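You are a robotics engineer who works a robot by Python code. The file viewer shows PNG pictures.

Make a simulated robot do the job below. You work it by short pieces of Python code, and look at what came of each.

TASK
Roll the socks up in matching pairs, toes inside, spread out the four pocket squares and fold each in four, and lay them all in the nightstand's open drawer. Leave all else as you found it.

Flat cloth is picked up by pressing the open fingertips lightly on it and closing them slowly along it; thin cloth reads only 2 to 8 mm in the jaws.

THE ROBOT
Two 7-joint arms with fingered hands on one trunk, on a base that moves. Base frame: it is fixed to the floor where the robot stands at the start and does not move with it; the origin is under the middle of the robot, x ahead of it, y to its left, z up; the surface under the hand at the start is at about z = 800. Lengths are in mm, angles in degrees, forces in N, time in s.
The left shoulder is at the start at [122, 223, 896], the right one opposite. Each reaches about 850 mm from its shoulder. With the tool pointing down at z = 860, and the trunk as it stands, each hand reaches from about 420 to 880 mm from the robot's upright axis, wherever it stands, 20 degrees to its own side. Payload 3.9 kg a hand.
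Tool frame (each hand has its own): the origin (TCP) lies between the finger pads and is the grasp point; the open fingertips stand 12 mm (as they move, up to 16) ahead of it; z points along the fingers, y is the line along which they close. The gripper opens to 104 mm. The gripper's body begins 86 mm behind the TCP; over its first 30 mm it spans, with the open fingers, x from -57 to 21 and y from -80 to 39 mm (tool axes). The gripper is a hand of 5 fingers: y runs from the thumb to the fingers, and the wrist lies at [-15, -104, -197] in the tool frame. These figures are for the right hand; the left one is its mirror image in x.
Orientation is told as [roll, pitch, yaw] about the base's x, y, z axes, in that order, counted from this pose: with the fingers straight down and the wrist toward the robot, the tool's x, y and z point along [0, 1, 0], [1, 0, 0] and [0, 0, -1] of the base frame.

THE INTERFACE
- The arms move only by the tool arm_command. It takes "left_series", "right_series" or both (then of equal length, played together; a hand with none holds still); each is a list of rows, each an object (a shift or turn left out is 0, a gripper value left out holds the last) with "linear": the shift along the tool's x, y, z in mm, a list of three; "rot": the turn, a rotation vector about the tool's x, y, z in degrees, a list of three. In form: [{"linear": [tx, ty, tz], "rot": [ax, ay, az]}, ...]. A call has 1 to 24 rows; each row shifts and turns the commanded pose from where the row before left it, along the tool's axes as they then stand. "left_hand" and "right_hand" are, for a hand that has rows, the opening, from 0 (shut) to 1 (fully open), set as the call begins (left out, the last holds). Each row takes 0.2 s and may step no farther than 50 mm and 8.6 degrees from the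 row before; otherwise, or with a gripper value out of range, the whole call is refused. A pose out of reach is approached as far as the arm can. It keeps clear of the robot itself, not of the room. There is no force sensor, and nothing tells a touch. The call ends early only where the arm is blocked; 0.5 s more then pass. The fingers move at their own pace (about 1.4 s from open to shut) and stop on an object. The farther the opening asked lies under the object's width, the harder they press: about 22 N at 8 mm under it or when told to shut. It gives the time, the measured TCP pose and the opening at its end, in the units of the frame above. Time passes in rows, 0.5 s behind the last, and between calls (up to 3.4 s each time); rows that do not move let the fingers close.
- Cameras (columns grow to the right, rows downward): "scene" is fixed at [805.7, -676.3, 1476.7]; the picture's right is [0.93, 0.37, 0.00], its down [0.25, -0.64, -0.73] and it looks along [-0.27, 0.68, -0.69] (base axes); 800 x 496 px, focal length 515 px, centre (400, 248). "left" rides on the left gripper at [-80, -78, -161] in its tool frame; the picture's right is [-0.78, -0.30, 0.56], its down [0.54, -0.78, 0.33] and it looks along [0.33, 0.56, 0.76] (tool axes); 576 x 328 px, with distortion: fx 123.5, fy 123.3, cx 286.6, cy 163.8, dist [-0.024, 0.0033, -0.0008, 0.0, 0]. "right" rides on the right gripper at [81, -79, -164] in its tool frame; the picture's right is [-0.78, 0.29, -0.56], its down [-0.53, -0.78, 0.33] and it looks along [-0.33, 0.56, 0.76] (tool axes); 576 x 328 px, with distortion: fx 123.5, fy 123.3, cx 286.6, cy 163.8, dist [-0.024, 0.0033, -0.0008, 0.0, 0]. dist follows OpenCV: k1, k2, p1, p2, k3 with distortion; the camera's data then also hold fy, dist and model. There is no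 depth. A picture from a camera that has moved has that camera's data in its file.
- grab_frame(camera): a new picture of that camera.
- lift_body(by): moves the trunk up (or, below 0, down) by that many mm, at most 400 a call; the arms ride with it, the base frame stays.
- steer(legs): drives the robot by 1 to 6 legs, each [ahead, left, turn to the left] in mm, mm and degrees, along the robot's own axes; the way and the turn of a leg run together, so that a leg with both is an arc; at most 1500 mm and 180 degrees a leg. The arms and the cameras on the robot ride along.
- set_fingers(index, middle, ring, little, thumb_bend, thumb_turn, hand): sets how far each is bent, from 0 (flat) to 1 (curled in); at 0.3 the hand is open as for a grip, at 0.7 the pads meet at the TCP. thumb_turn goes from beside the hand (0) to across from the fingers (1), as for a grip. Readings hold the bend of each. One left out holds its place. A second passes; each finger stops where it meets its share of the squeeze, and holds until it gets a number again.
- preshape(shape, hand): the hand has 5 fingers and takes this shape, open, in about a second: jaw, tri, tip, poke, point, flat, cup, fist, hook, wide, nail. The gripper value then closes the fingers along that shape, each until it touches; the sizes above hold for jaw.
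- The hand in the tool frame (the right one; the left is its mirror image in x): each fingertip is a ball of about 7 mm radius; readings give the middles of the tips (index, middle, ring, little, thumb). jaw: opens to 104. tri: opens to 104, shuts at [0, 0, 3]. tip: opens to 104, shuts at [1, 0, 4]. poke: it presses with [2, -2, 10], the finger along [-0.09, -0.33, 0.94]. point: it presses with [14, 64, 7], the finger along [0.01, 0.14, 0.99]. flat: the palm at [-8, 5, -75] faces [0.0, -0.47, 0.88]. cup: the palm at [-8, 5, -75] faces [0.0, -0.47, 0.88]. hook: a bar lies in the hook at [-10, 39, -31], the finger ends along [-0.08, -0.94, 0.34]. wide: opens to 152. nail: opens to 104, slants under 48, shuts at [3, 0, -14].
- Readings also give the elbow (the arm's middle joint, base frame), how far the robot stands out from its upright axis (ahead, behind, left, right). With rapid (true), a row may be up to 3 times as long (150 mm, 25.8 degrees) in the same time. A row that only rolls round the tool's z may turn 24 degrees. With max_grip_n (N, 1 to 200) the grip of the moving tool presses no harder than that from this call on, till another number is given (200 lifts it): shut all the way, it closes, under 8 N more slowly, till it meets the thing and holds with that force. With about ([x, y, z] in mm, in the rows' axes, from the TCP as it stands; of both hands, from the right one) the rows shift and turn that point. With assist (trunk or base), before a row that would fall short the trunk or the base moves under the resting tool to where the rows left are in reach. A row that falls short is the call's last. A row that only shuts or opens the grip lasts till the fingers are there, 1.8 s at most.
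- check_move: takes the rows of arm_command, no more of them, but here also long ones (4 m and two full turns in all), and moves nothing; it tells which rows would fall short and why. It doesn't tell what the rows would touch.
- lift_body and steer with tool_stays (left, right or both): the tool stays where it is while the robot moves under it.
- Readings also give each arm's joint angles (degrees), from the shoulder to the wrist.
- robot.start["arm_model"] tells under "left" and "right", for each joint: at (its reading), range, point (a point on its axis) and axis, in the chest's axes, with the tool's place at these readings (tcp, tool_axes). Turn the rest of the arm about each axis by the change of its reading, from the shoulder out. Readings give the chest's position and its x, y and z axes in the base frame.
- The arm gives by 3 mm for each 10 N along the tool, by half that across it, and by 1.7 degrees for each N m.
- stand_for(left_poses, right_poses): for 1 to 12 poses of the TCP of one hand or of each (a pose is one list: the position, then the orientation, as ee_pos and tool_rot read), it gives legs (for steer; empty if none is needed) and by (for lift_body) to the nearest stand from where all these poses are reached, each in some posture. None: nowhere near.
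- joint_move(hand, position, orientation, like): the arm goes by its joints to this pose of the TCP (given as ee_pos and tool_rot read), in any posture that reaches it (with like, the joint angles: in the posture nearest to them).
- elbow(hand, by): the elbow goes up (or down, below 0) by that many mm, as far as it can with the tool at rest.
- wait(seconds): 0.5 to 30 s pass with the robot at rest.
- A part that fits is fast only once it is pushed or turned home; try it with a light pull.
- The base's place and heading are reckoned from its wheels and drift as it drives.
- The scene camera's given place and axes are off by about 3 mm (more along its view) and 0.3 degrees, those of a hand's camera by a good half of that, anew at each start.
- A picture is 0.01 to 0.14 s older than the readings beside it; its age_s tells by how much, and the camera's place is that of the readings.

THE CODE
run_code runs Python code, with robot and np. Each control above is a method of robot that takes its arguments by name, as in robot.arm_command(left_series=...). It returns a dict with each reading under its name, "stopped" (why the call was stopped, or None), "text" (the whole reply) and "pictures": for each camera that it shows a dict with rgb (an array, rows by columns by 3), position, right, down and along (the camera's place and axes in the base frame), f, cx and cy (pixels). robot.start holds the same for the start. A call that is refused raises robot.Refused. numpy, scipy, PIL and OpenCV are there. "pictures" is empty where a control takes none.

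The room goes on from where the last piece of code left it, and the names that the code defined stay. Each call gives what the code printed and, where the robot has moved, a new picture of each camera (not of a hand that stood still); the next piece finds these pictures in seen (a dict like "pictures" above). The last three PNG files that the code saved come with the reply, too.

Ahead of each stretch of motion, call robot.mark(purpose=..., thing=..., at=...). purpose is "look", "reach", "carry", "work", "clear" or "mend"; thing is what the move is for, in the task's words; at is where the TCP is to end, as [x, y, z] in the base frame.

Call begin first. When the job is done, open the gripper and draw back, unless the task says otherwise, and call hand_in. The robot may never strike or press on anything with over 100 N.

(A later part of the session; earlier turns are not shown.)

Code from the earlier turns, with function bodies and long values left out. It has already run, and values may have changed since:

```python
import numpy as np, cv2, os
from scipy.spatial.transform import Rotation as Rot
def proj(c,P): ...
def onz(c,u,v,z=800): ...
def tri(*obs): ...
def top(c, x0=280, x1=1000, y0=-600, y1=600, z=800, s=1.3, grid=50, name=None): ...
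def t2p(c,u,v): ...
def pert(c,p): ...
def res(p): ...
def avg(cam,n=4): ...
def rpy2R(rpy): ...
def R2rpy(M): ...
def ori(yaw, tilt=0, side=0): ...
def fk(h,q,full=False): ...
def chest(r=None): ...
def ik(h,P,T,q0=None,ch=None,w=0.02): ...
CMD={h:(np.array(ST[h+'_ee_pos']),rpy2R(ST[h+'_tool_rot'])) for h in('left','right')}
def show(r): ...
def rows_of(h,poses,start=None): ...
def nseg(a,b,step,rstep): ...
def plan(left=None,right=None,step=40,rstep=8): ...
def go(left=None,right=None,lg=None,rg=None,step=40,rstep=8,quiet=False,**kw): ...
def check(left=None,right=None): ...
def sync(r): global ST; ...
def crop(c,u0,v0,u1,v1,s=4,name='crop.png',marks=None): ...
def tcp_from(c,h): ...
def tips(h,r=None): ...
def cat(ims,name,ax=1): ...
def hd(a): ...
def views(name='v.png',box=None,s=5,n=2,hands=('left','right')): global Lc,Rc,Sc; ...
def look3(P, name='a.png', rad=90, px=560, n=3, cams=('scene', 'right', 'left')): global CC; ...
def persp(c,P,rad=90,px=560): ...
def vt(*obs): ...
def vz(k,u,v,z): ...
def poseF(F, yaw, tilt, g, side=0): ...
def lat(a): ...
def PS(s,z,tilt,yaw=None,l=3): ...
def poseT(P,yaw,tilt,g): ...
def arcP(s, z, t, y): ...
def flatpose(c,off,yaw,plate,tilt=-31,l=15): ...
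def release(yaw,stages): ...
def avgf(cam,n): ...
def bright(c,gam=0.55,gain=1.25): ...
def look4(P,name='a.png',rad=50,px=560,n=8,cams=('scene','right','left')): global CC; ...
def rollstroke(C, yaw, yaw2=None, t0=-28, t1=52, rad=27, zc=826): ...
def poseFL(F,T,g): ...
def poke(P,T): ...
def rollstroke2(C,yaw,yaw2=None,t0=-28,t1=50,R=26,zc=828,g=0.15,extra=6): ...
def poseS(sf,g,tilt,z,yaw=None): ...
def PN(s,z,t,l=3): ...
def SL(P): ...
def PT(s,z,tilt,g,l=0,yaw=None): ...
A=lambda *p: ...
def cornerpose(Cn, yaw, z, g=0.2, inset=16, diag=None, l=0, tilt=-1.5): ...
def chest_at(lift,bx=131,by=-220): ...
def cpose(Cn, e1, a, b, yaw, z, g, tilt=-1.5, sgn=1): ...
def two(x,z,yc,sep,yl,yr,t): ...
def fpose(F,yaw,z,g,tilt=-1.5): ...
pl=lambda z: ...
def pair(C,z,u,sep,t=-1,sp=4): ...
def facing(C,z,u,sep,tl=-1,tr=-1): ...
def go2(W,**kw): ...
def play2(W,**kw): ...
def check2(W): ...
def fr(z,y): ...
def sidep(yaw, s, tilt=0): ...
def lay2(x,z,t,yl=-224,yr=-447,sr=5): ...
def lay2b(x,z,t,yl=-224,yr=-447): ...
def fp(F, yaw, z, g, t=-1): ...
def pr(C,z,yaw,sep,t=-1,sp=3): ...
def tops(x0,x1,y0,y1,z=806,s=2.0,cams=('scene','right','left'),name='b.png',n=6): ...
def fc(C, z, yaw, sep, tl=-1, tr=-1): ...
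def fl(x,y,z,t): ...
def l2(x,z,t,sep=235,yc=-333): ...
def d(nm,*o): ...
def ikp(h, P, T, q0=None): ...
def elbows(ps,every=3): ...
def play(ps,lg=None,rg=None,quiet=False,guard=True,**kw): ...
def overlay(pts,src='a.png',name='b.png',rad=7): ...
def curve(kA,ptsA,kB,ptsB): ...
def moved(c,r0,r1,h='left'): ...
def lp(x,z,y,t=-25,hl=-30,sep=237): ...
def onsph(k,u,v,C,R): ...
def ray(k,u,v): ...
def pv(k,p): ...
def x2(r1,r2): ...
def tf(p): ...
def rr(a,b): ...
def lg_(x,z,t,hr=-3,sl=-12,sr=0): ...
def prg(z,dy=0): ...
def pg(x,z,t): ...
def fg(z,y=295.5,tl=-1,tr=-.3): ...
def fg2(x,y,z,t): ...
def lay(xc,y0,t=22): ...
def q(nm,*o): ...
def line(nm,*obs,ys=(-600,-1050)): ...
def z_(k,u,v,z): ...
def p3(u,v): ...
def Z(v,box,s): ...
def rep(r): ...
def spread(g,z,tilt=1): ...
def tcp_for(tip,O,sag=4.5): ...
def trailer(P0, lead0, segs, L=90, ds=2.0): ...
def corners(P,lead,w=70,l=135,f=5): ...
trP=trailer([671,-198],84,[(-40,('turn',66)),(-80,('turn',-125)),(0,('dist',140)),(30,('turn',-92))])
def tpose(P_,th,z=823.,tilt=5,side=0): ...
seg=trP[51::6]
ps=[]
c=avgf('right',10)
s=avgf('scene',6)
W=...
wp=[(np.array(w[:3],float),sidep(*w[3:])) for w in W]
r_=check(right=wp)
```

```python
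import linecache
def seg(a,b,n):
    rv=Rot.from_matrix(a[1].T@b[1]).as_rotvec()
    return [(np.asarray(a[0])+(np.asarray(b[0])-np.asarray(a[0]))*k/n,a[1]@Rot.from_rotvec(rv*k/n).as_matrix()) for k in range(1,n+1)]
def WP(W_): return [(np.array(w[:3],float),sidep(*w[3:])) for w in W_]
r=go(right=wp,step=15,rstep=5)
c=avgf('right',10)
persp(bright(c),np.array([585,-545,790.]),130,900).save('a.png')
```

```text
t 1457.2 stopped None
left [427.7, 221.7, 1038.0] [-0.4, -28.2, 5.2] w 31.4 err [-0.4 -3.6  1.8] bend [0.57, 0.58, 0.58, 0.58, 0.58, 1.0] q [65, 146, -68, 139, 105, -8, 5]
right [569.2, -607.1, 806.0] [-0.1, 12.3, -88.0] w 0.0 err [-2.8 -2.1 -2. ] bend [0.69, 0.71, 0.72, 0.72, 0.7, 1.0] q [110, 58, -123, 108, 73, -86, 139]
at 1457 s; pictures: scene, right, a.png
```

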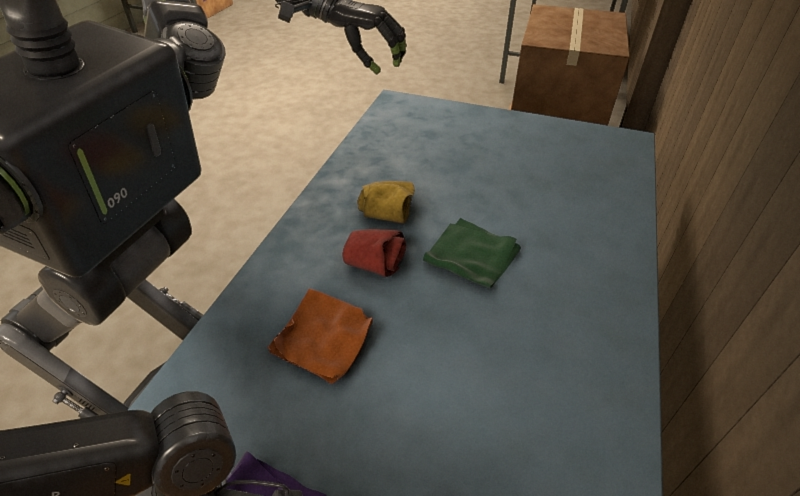

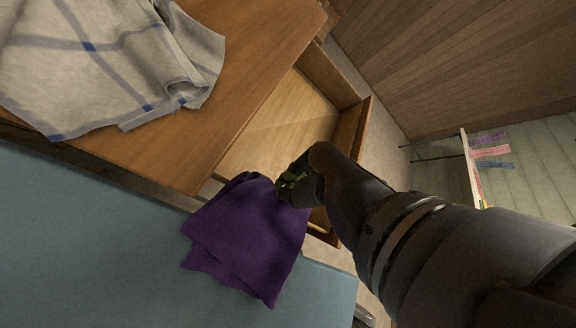

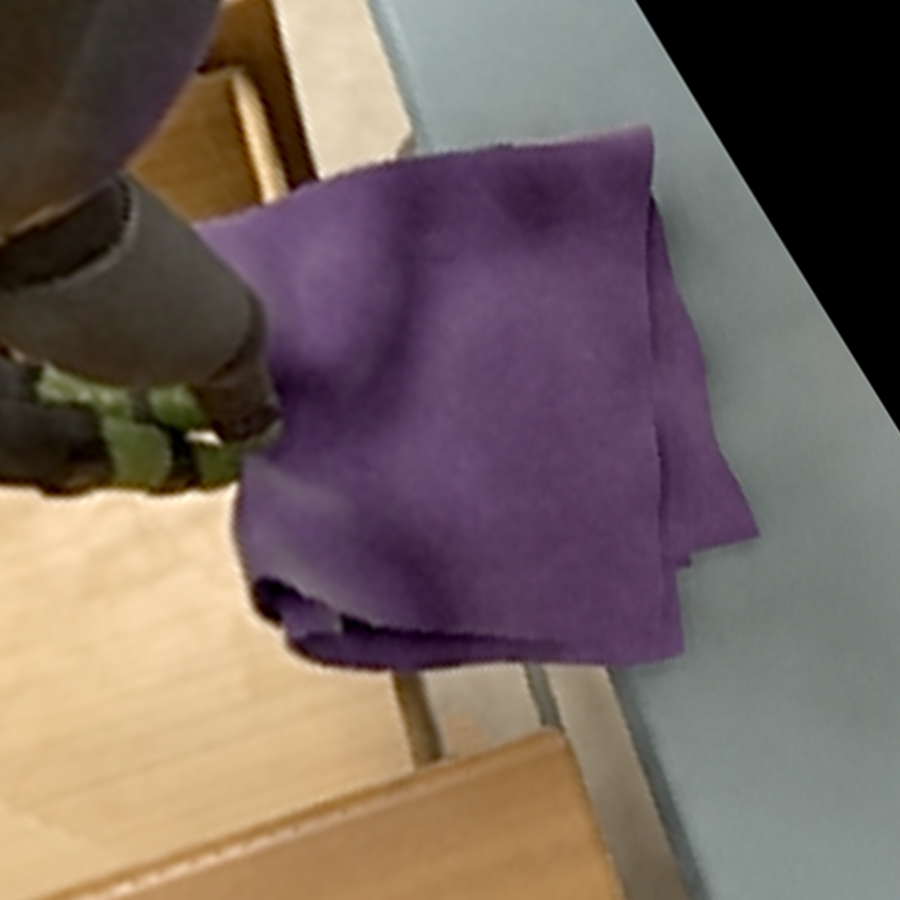

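```python
robot.mark(purpose='carry',thing='folded purple pocket square',at=[578,-760,674])
W1=[(572,-616,785,-88,0,14),(572,-624,760,-87,0,16),(572,-633,738,-87,0,17),(573,-650,714,-87,0,17),(574,-672,692,-87,0,15),(575,-698,679,-87,0,12),(576,-728,675,-86,0,9),(580,-765,674,-84,2,6)]
wp=WP(W1)
r_=check(right=wp)
if 'every row' in r_['text']:
    r=go(right=wp,step=14,rstep=5)
    c=avgf('right',10)
    persp(bright(c),np.array([585,-700,655.]),130,900).save('a.png')
    top(bright(c),470,730,-820,-580,z=652,s=3.4,grid=20,name='b.png')
```

```text
every row is in reach
right fingertips at the last pose, as now bent (base frame): [[585.0, -768.0, 665.0], [567.0, -769.0, 665.0], [550.0, -768.0, 668.0], [535.0, -773.0, 680.0], [576.0, -757.0, 667.0]]
t 1462.6 stopped None
left [427.5, 221.4, 1038.1] [-0.4, -28.2, 5.2] w 31.4 err [-0.6 -3.9  1.9] bend [0.57, 0.58, 0.58, 0.58, 0.58, 1.0] q [65, 146, -68, 139, 105, -8, 5]
right [577.3, -765.7, 670.6] [2.1, 6.5, -83.8] w 0.0 err [-2.7 -0.7 -3.4] bend [0.69, 0.71, 0.72, 0.72, 0.7, 1.0] q [87, 64, -121, 84, 56, -63, 125]
at 1463 s; pictures: scene, right, a.png, b.png
```

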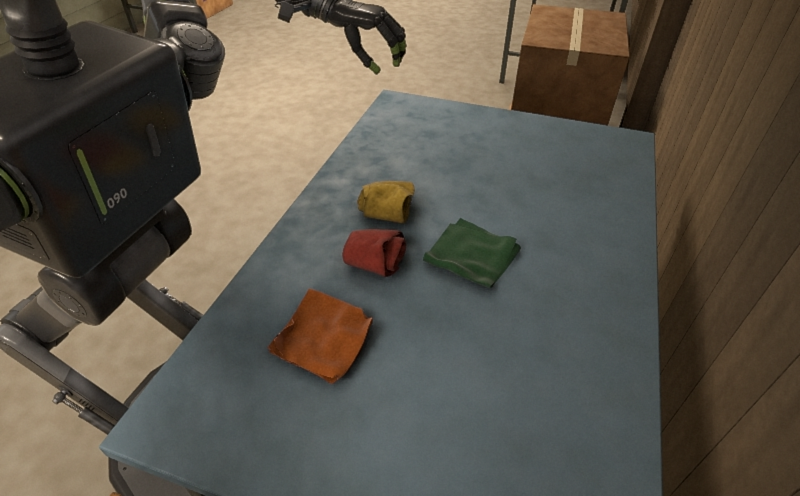

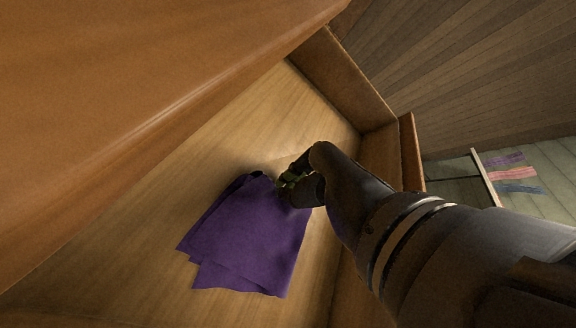

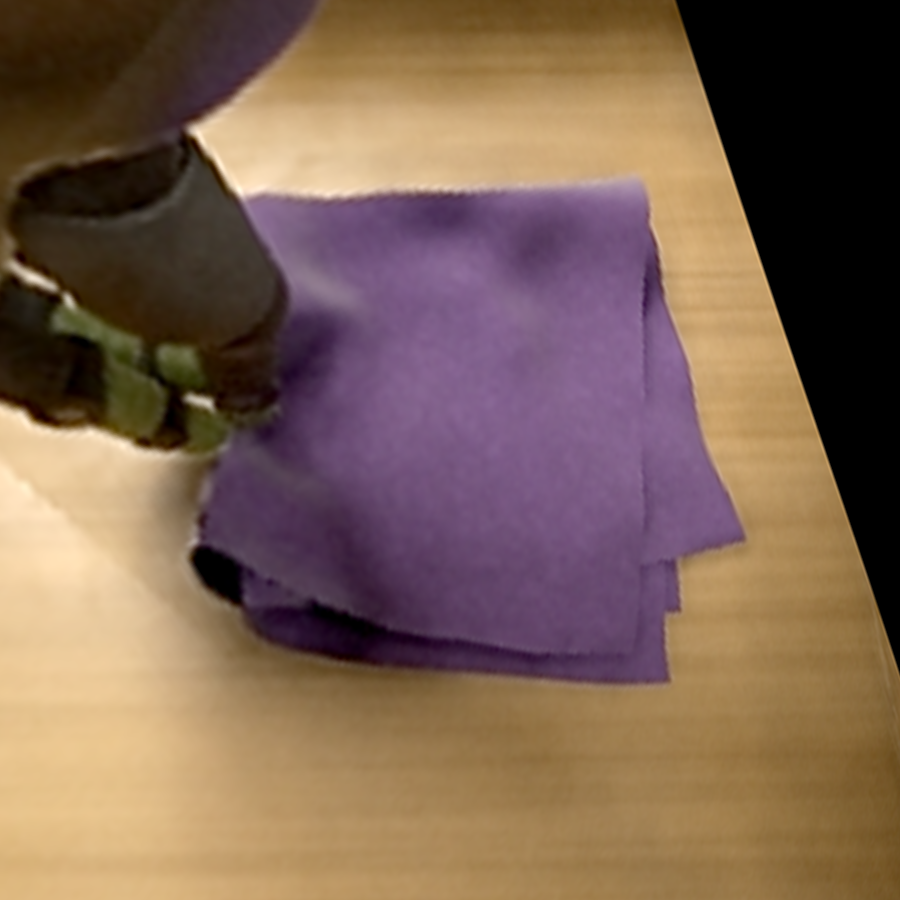

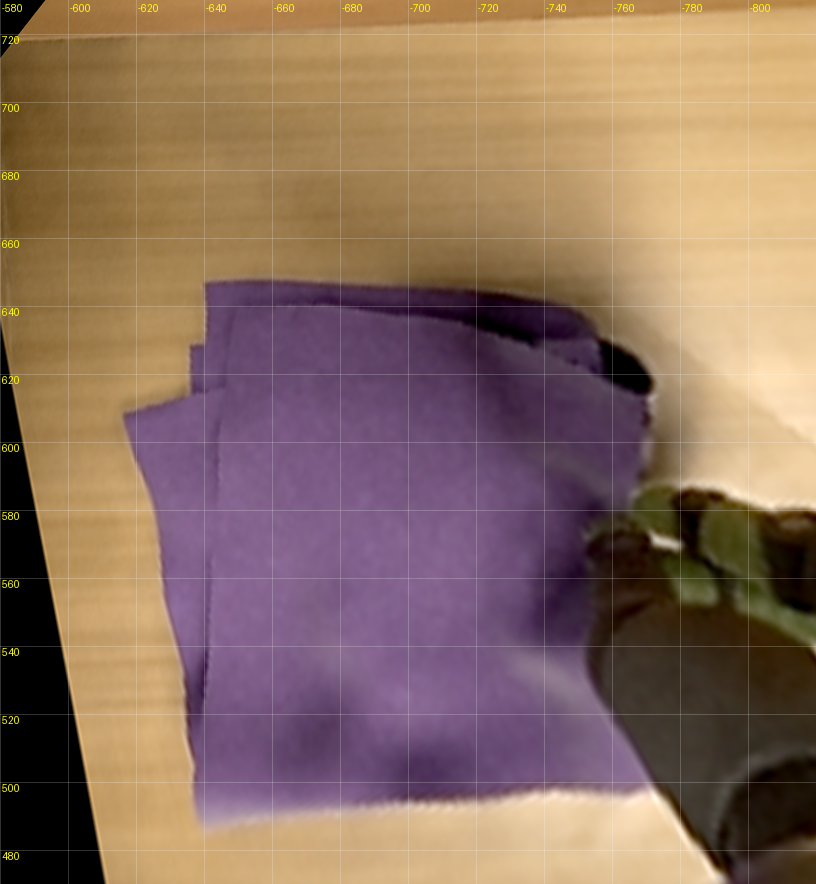

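```python
def follow(pts,lead0,L=90,ds=12):
    # resample a polyline (spline) and integrate the trailer's heading
    from scipy.interpolate import CubicSpline
    pts=np.array(pts,float); s=np.r_[0,np.cumsum(np.linalg.norm(np.diff(pts[:,:2],axis=0),axis=1))]
    cs=CubicSpline(s,pts,bc_type='natural'); n=int(np.ceil(s[-1]/ds)); th=lead0; out=[]; prev=pts[0]
    for k in range(1,n*6+1):
        p=cs(s[-1]*k/(n*6)); dxy=p[:2]-prev[:2]
        a=np.arctan2(dxy[1],dxy[0]); th+=np.degrees(np.linalg.norm(dxy)*np.sin(a-np.radians(th))/L); prev=p
        if k%6==0: out.append((p,th))
    return out
F=follow([(580,-765,674,2,6),(605,-805,674,7,4),(640,-860,675,13,0),(654,-915,676,17,-4),(651,-965,677,19,-7),(644,-1004,677,20,-9)],-89,ds=16)
ps=[(p[:3],sidep(th,p[3],p[4])) for p,th in F]
for (p,th),(q,o) in zip(F,ps): print(p.round(0),round(th),'cam',(q+o@np.array([81,-79,-164])).round(0),'kn',(q+o@np.array([24,39,-100])).round(0),'fing',(q+o@np.array([18,50,-50])).round(0))
r_=check(right=ps)
```

```text
[ 588. -778.  674.    4.    5.] -84 cam [ 651. -708.  849.] kn [ 610. -824.  771.] fing [ 608. -831.  720.]
[ 596. -791.  674.    5.    5.] -80 cam [ 649. -716.  851.] kn [ 619. -835.  772.] fing [ 618. -842.  721.]
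[ 604. -804.  674.    7.    4.] -77 cam [ 647. -725.  852.] kn [ 627. -846.  773.] fing [ 628. -853.  722.]
[ 613. -816.  674.    8.    3.] -73 cam [ 646. -734.  852.] kn [ 635. -856.  774.] fing [ 638. -864.  723.]
[ 622. -829.  674.   10.    2.] -71 cam [ 646. -744.  853.] kn [ 642. -867.  775.] fing [ 648. -875.  725.]
[ 630. -842.  675.   11.    1.] -68 cam [ 646. -755.  853.] kn [ 649. -879.  776.] fing [ 656. -886.  726.]
[ 637. -855.  675.   13.    0.] -67 cam [ 647. -766.  853.] kn [ 655. -891.  777.] fing [ 663. -899.  727.]
[ 644. -869.  675.   14.   -1.] -67 cam [ 649. -779.  853.] kn [ 658. -904.  778.] fing [ 668. -912.  729.]
[ 649. -883.  675.   15.   -2.] -68 cam [ 651. -792.  852.] kn [ 660. -918.  779.] fing [ 671. -926.  730.]
[ 652. -898.  676.   16.   -3.] -69 cam [ 653. -805.  852.] kn [ 659. -932.  780.] fing [ 671. -942.  731.]
[ 654. -913.  676.   17.   -4.] -71 cam [ 655. -818.  851.] kn [ 658. -946.  781.] fing [ 670. -957.  732.]
[ 654. -929.  676.   18.   -5.] -74 cam [ 657. -831.  850.] kn [ 655. -960.  782.] fing [ 668. -972.  733.]
[ 654. -944.  677.   18.   -6.] -77 cam [ 660. -845.  849.] kn [ 651. -974.  782.] fing [ 664. -987.  734.]
[ 652. -959.  677.   19.   -7.] -80 cam [ 662. -858.  849.] kn [ 646. -988.  783.] fing [  659. -1002.   735.]
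[ 650. -974.  677.   19.   -7.] -83 cam [ 663. -872.  848.] kn [  641. -1001.   783.] fing [  653. -1017.   736.]
[ 647. -989.  677.   20.   -8.] -86 cam [ 665. -886.  846.] kn [  636. -1014.   784.] fing [  648. -1031.   736.]
[  644. -1004.   677.    20.    -9.] -88 cam [ 665. -900.  845.] kn [  631. -1027.   784.] fing [  643. -1046.   737.]
every row is in reach
right fingertips at the last pose, as now bent (base frame): [[649.0, -1008.0, 670.0], [632.0, -1008.0, 665.0], [615.0, -1005.0, 661.0], [596.0, -1006.0, 668.0], [641.0, -997.0, 666.0]]
at 1463 s; pictures: scene
```

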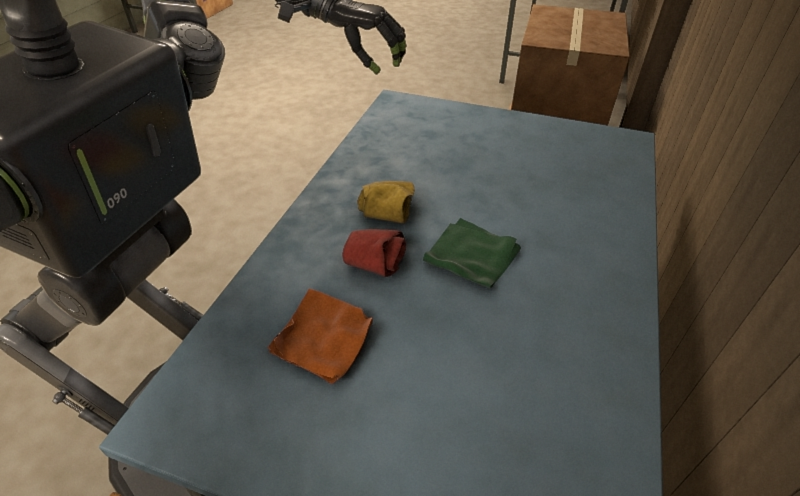

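```python
robot.mark(purpose='carry',thing='folded purple pocket square',at=[644,-1004,677])
r=play(dict(right=ps))
robot.mark(purpose='clear',thing='folded purple pocket square',at=[600,-1000,760])
P,O=CMD['right']
ps2=[(P+d_,O) for d_ in np.array([[0,-1,1],[0,-3,3],[-1,-6,8],[-3,-8,16],[-8,-8,30],[-20,-6,52],[-40,0,80.]])]
r_=check(right=ps2)
if 'every row' in r_['text']:
    r=play(dict(right=ps2),rg=0.3)
    c=avgf('right',12); PU1=c
    persp(bright(c),np.array([635,-935,655.]),120,900).save('a.png')
    top(bright(c),520,760,-1060,-820,z=650,s=3.6,grid=20,name='b.png')
```

```text
t 1466.5 stopped None
left [427.9, 221.1, 1038.2] [-0.3, -28.1, 5.2] w 31.4 err [-0.2 -4.2  2. ] bend [0.57, 0.58, 0.58, 0.58, 0.58, 1.0] q [65, 146, -68, 139, 106, -9, 5]
right [641.1, -1004.2, 670.6] [20.1, -8.1, -91.0] w 0.0 err [-2.9 -0.2 -6.4] bend [0.69, 0.71, 0.72, 0.72, 0.7, 1.0] q [67, 49, -113, 20, 67, -28, 108]
every row is in reach
right fingertips at the last pose, as now bent (base frame): [[608.0, -1009.0, 750.0], [592.0, -1008.0, 745.0], [575.0, -1005.0, 741.0], [556.0, -1006.0, 748.0], [602.0, -997.0, 746.0]]
t 1468.4 stopped None
left [426.9, 221.0, 1038.4] [-0.4, -28.2, 5.2] w 31.4 err [-1.2 -4.3  2.2] bend [0.57, 0.58, 0.58, 0.58, 0.58, 1.0] q [65, 146, -68, 139, 105, -8, 5]
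right [600.7, -1004.4, 751.8] [20.2, -8.3, -91.1] w 31.0 err [-3.3 -0.4 -5.2] bend [0.58, 0.58, 0.58, 0.58, 0.59, 1.0] q [88, 71, -121, 58, 47, -40, 122]
at 1468 s; pictures: scene, right, a.png, b.png
```

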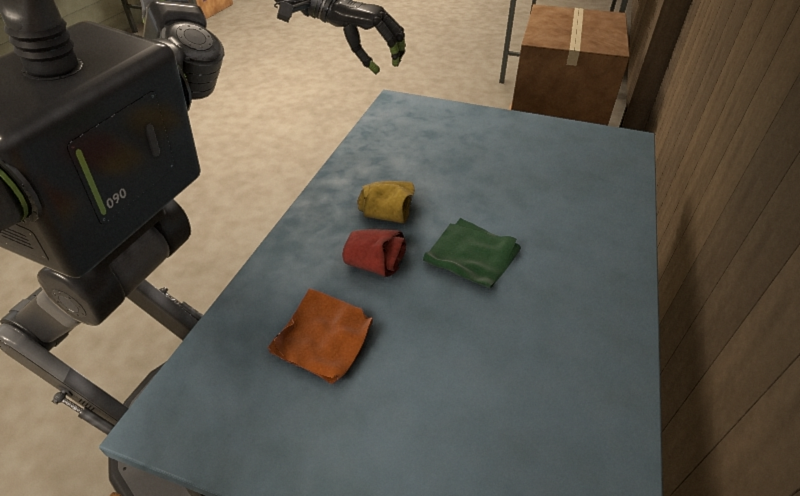

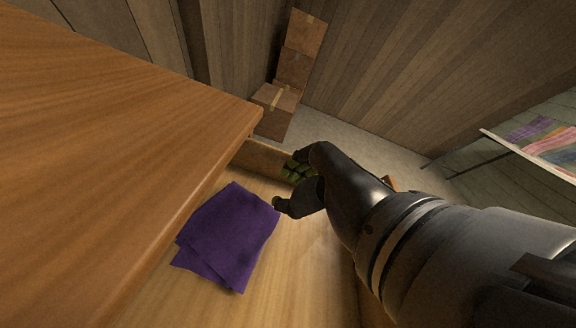

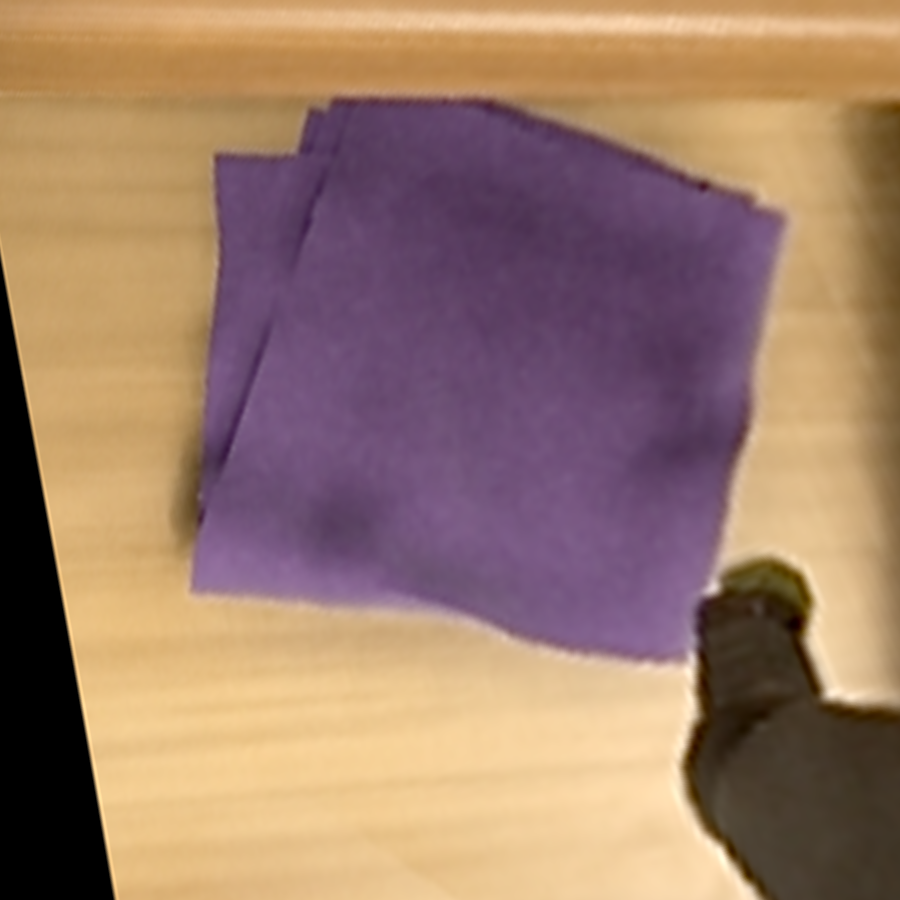

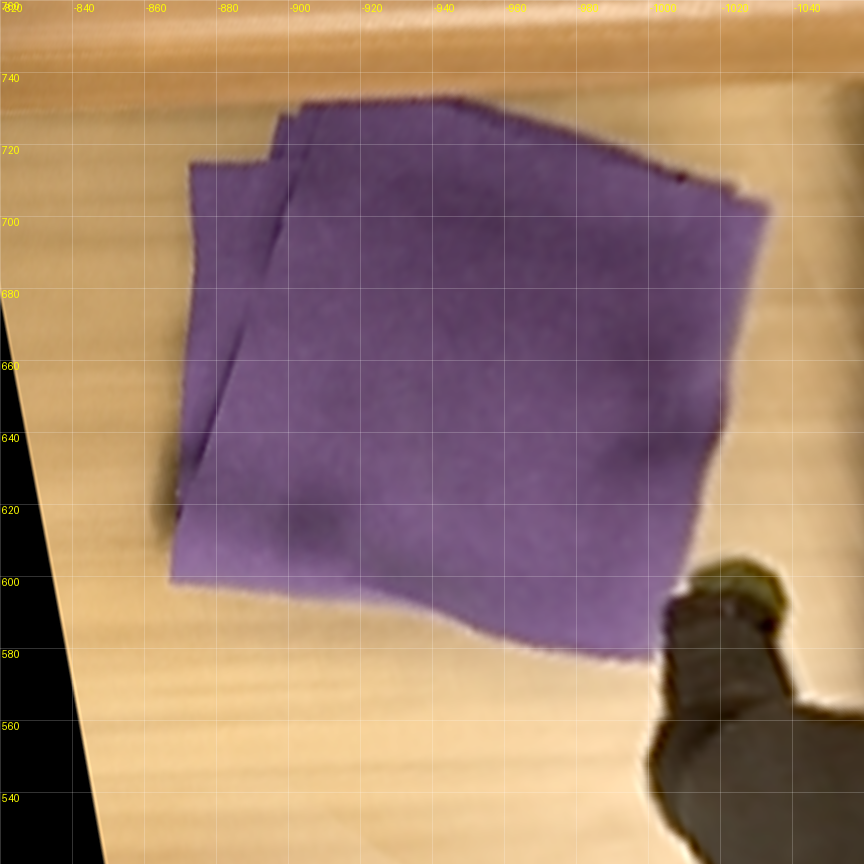

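```python
robot.mark(purpose='reach',thing='folded orange pocket square',at=[508,-184,836])
wp=WP([(560,-930,830,-75,10,-10),(530,-720,900,-35,0,-12),(520,-470,900,25,0,-3),(510,-260,875,72,0,1),(508,-184,836,85,0,1.5)])
trO=trailer([508,-184],85,[(-35,('turn',68)),(-76,('turn',-88)),(-8,('turn',-96))])
print([(p.round(0).tolist(),round(t)) for p,t in trO[::14]],trO[-1])
r_=check(right=wp+[tpose(*t) for t in trO[10::14]]+WP([(530,-520,823,-95,0,6),(527,-605,808,-92,0,12)]))
print(elbows(plan(right=wp))['right'][::3].round(0))
```

```text
[([508.0, -184.0], 85), ([528.0, -164.0], 75), ([552.0, -154.0], 63), ([578.0, -164.0], 45), ([599.0, -181.0], 28), ([615.0, -205.0], 11), ([623.0, -231.0], -7), ([623.0, -259.0], -24), ([614.0, -286.0], -41), ([598.0, -308.0], -59), ([576.0, -325.0], -76), ([556.0, -341.0], -89), ([552.0, -369.0], -91), ([547.0, -396.0], -94)] (array([ 541.46958171, -421.63651784]), np.float64(-96.16401610987758))
every row is in reach
right fingertips at the last pose, as now bent (base frame): [[530.0, -627.0, 796.0], [513.0, -626.0, 796.0], [497.0, -626.0, 799.0], [481.0, -631.0, 812.0], [526.0, -582.0, 807.0]]
[[ 239. -783. 1065.]
 [ 143. -793. 1119.]
 [ 312. -754. 1052.]
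 [ 455. -580. 1004.]]
at 1468 s; pictures: scene
```

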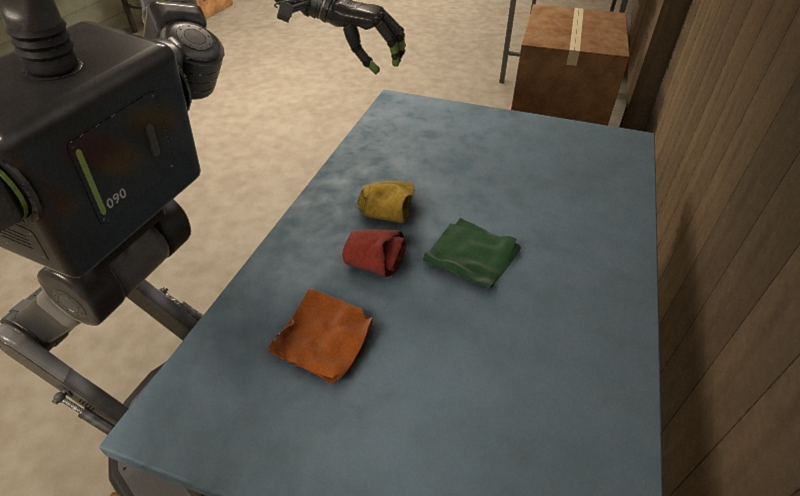

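```python
r=go(right=wp,rg=0.3,step=48,rstep=8.4)
c=avgf('right',12); s=avgf('scene',6)
top(bright(c),400,620,-350,-110,z=806,s=4,grid=20,name='a.png')
persp(bright(c),np.array([505,-245,806.]),110,900).save('b.png')
print(tips('right').round(0), c['position'])
```

```text
t 1474.4 stopped None
left [427.9, 222.8, 1037.5] [-0.5, -28.1, 5.3] w 31.4 err [-0.2 -2.5  1.3] bend [0.57, 0.58, 0.58, 0.58, 0.58, 1.0] q [65, 146, -68, 139, 105, -8, 5]
right [506.8, -185.3, 835.5] [0.3, 1.3, 84.9] w 31.0 err [-1.2 -1.3 -0.5] bend [0.58, 0.58, 0.58, 0.58, 0.59, 1.0] q [100, 23, -107, 110, 87, -39, 2]
[[ 503. -162.  831.]
 [ 519. -164.  831.]
 [ 536. -165.  834.]
 [ 552. -164.  847.]
 [ 505. -208.  833.]] [ 420.6 -251.9 1000.1]
at 1474 s; pictures: scene, right, a.png, b.png
```

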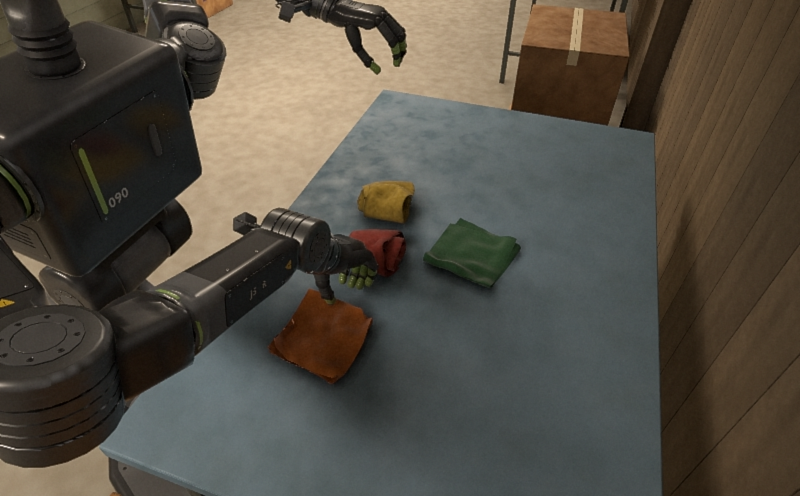

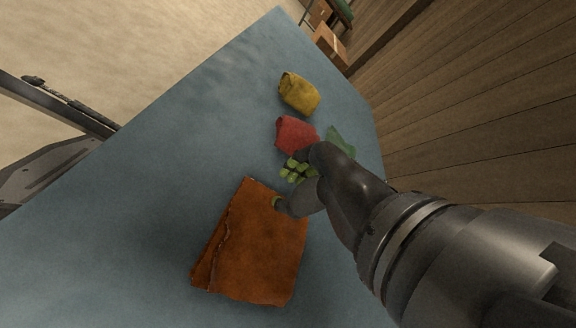

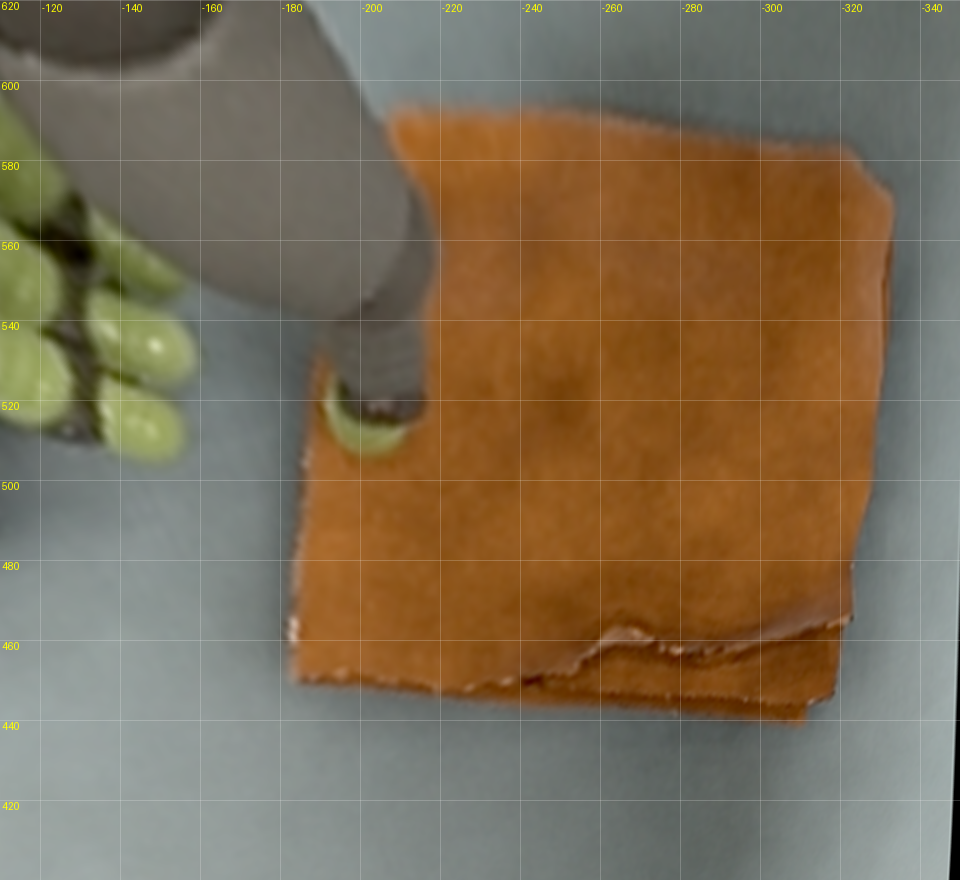

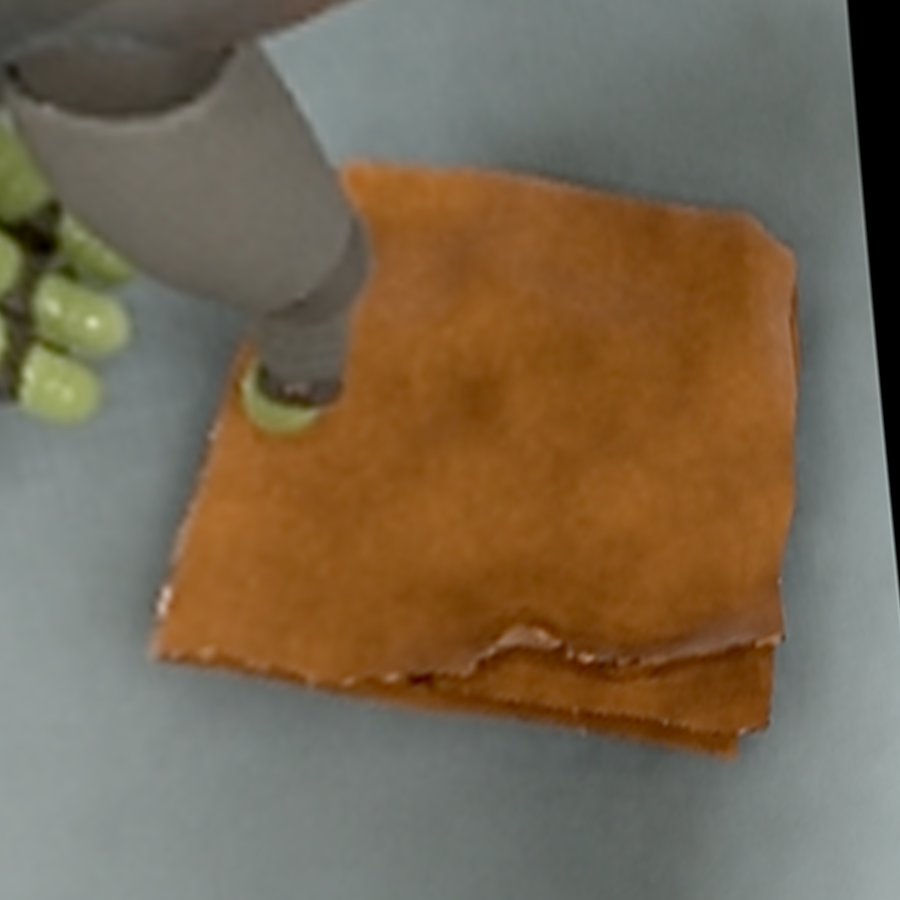

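```python
O=sidep(85,0,1.5); P=np.array([512,-188,812.8])
robot.mark(purpose='reach',thing='folded orange pocket square',at=P.tolist())
r=play(dict(right=[(P+[0,0,12],O),(P+[0,0,5],O),(P,O)]),quiet=True); rep(r)
r=play(dict(right=[(P,O)]*6),rg=0,max_grip_n=7,quiet=True); rep(r)
trO=trailer([512,-188],85,[(-35,('turn',68)),(-76,('turn',-88)),(-8,('turn',-96))])
robot.mark(purpose='carry',thing='folded orange pocket square',at=[556,-158,823])
ps=[(P+[0,0,4],O),(P+[1,2,8],sidep(85,0,3))]+[tpose(*t) for t in trO[5:31:5]]
r=play(dict(right=ps))
look4(np.array([520,-220,810.]),'a.png',rad=130,px=750,n=6,cams=('scene','right'))
```

```text
cmd z 812.8 told [510.5, -188.6, 813.6] [0.2, 1.3, 84.9] dz 0.8 tipz [4.5, 4.4, 0.5, -12.1, 3.1] tipy [22.7, 22.8, 23.2, 25.1, -22.4] None
cmd z 812.8 told [510.5, -188.0, 814.4] [0.2, 1.2, 84.9] dz 1.6 tipz [4.0, 4.0, 1.0, -11.9, 3.8] tipy [3.0, 4.2, 0.1, 0.9, -10.2] None
t 1480.4 stopped None
left [427.9, 222.9, 1037.5] [-0.5, -28.1, 5.3] w 31.4 err [-0.2 -2.4  1.3] bend [0.57, 0.58, 0.58, 0.58, 0.58, 1.0] q [65, 146, -68, 139, 105, -8, 5]
right [557.6, -160.2, 822.3] [0.1, 4.8, 59.9] w 0.0 err [-1.9 -1.5 -0.7] bend [0.69, 0.71, 0.72, 0.72, 0.7, 1.0] q [100, 14, -108, 102, 71, -45, 37]
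at 1480 s; pictures: scene, right, a.png
```

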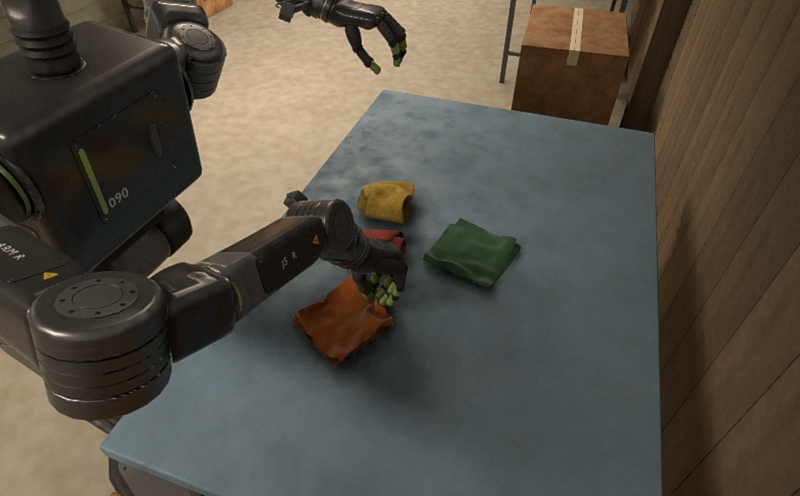

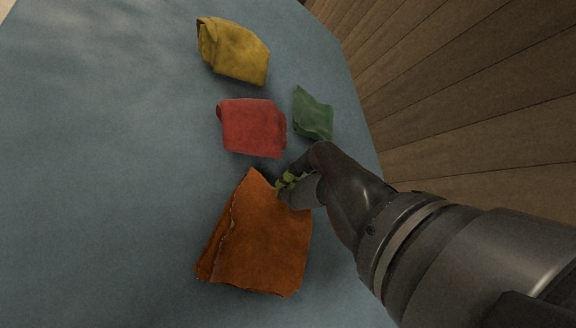

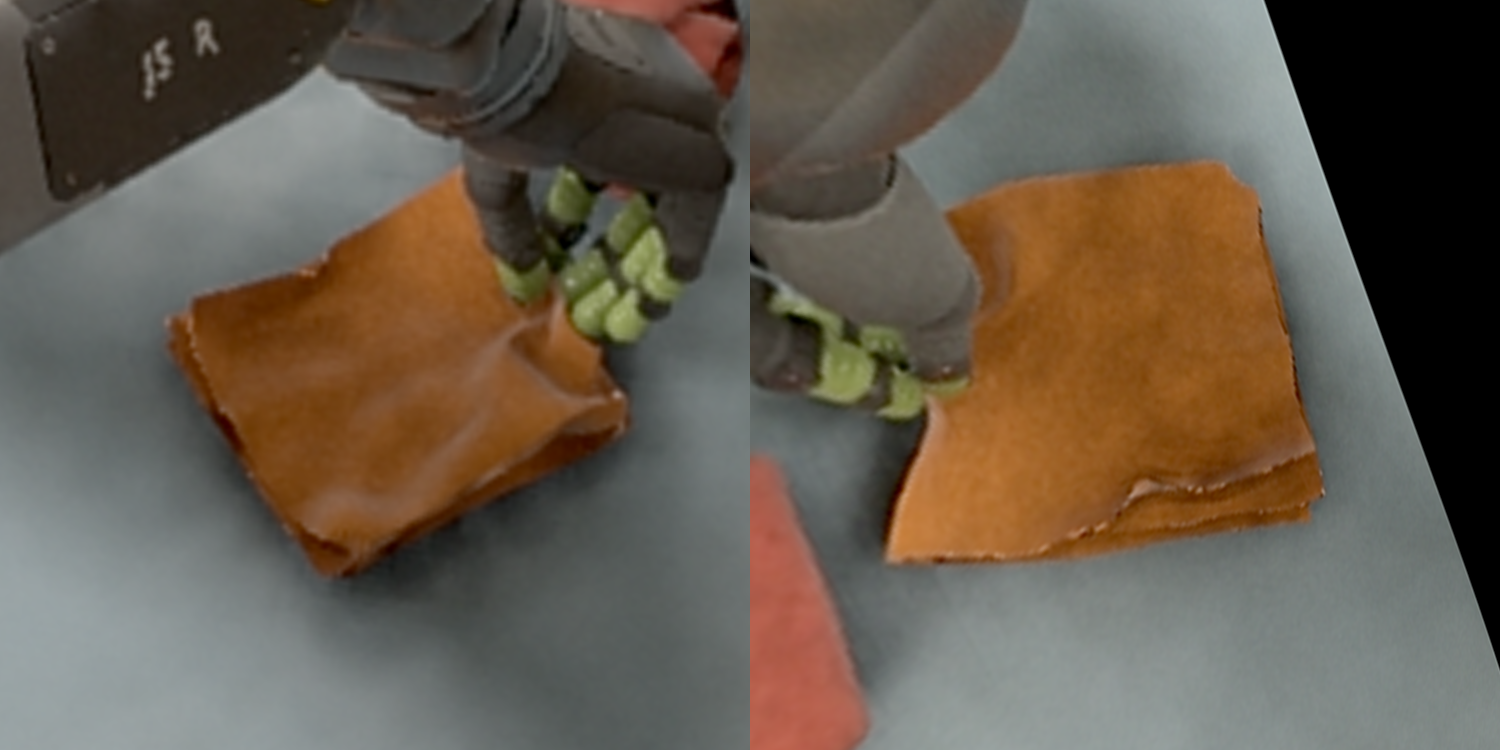

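```python
robot.mark(purpose='carry',thing='folded orange pocket square',at=[528,-605,808])
ps=[tpose(*t) for t in trO[36::6]]
print(ps[-1][0])
tail=WP([(540,-450,823,-97,0,5),(537,-480,823,-97,0,5),(534,-510,823,-96,0,6),(532,-535,823,-96,0,7),(530,-560,822,-95,0,8),(529,-583,817,-94,0,10),(528,-605,808,-93,0,12)])
r_=check(right=ps[2::3]+tail)
if 'every row' in r_['text']:
    last=ps[-1]
    for w in tail:
        ps+=seg(last,w,nseg(last,w,16,6)); last=w
    r=play(dict(right=ps))
    c=avgf('right',10)
    persp(bright(c),np.array([535,-545,790.]),130,900).save('a.png')
```

```text
[ 546.90175565 -419.80997098  823.        ]
every row is in reach
right fingertips at the last pose, as now bent (base frame): [[531.0, -608.0, 800.0], [515.0, -609.0, 800.0], [498.0, -604.0, 805.0], [482.0, -607.0, 817.0], [525.0, -595.0, 803.0]]
t 1490.3 stopped None
left [427.4, 221.8, 1038.0] [-0.4, -28.2, 5.2] w 31.4 err [-0.7 -3.5  1.8] bend [0.57, 0.58, 0.58, 0.58, 0.58, 1.0] q [65, 146, -68, 139, 105, -8, 5]
right [525.6, -606.0, 804.2] [0.0, 12.4, -92.9] w 0.0 err [-2.4 -1.  -3.8] bend [0.69, 0.71, 0.72, 0.72, 0.7, 1.0] q [110, 63, -124, 116, 72, -89, 147]
at 1490 s; pictures: scene, right, a.png
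```

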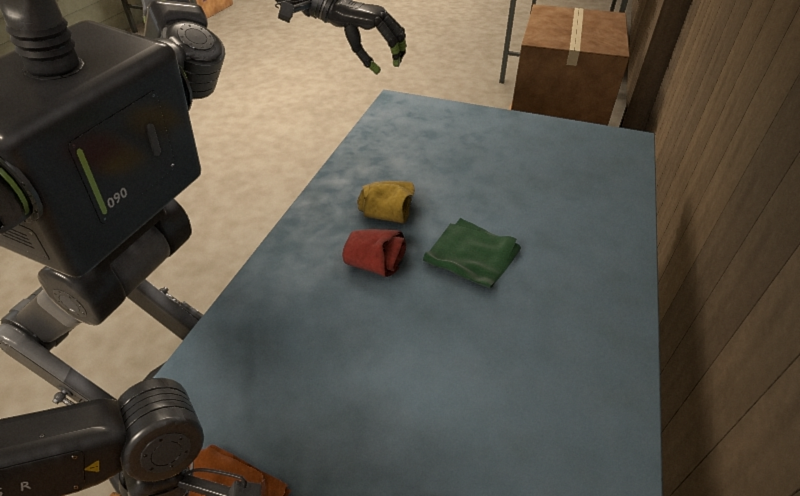

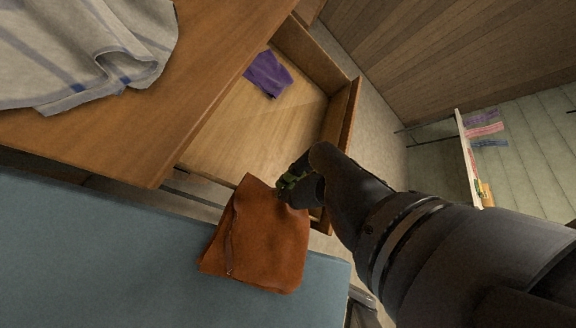

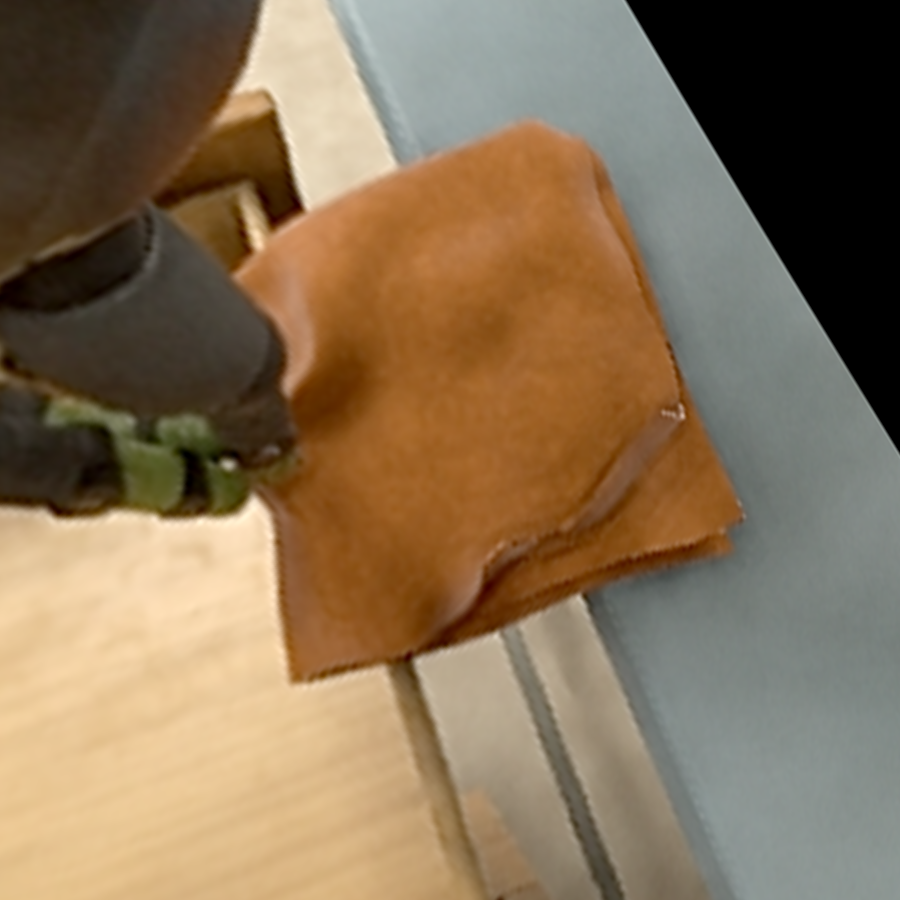

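```python
robot.mark(purpose='carry',thing='folded orange pocket square',at=[496,-1012,674])
W1=[(528,-617,786,-92,0,14),(527,-626,761,-92,0,16),(527,-636,739,-92,0,17),(526,-653,715,-92,0,17),(525,-675,693,-92,0,15),(524,-700,679,-92,0,12),(522,-730,675,-92,0,9),(519,-770,674,-93,0,6)]
F=follow([(519,-770,674,0,6),(509,-830,674,2,4),(498,-890,674,4,2),(494,-950,674,5,0),(496,-1012,674,6,-2)],-93,ds=20)
ps2=[(p[:3],sidep(th,p[3],p[4])) for p,th in F]
print([round(t) for p,t in F])
r_=check(right=WP(W1)+ps2)
if 'every row' in r_['text']:
    ps=plan(right=WP(W1),step=15,rstep=5)['right']
    r=play(dict(right=ps+ps2[:4]))
    c=avgf('right',10)
    P=CMD['right'][0]
    persp(bright(c),np.array([P[0],P[1]+65,655.]),120,900).save('a.png')
    top(bright(c),400,640,P[1]-50,P[1]+190,z=650,s=3.6,grid=20,name='b.png')
```

```text
[-94, -95, -96, -97, -98, -98, -98, -98, -97, -95, -94, -93, -92]
every row is in reach
right fingertips at the last pose, as now bent (base frame): [[499.0, -1015.0, 664.0], [483.0, -1017.0, 662.0], [466.0, -1011.0, 664.0], [449.0, -1011.0, 675.0], [493.0, -1002.0, 663.0]]
t 1495.5 stopped None
left [427.1, 221.1, 1038.4] [-0.4, -28.2, 5.2] w 31.4 err [-1.  -4.2  2.2] bend [0.57, 0.58, 0.58, 0.58, 0.58, 1.0] q [65, 146, -68, 139, 105, -8, 5]
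right [503.0, -843.9, 668.5] [2.2, 4.0, -96.9] w 0.0 err [-3.3  0.1 -5.5] bend [0.69, 0.71, 0.72, 0.72, 0.7, 1.0] q [86, 74, -121, 86, 54, -64, 130]
at 1496 s; pictures: scene, right, a.png, b.png
```

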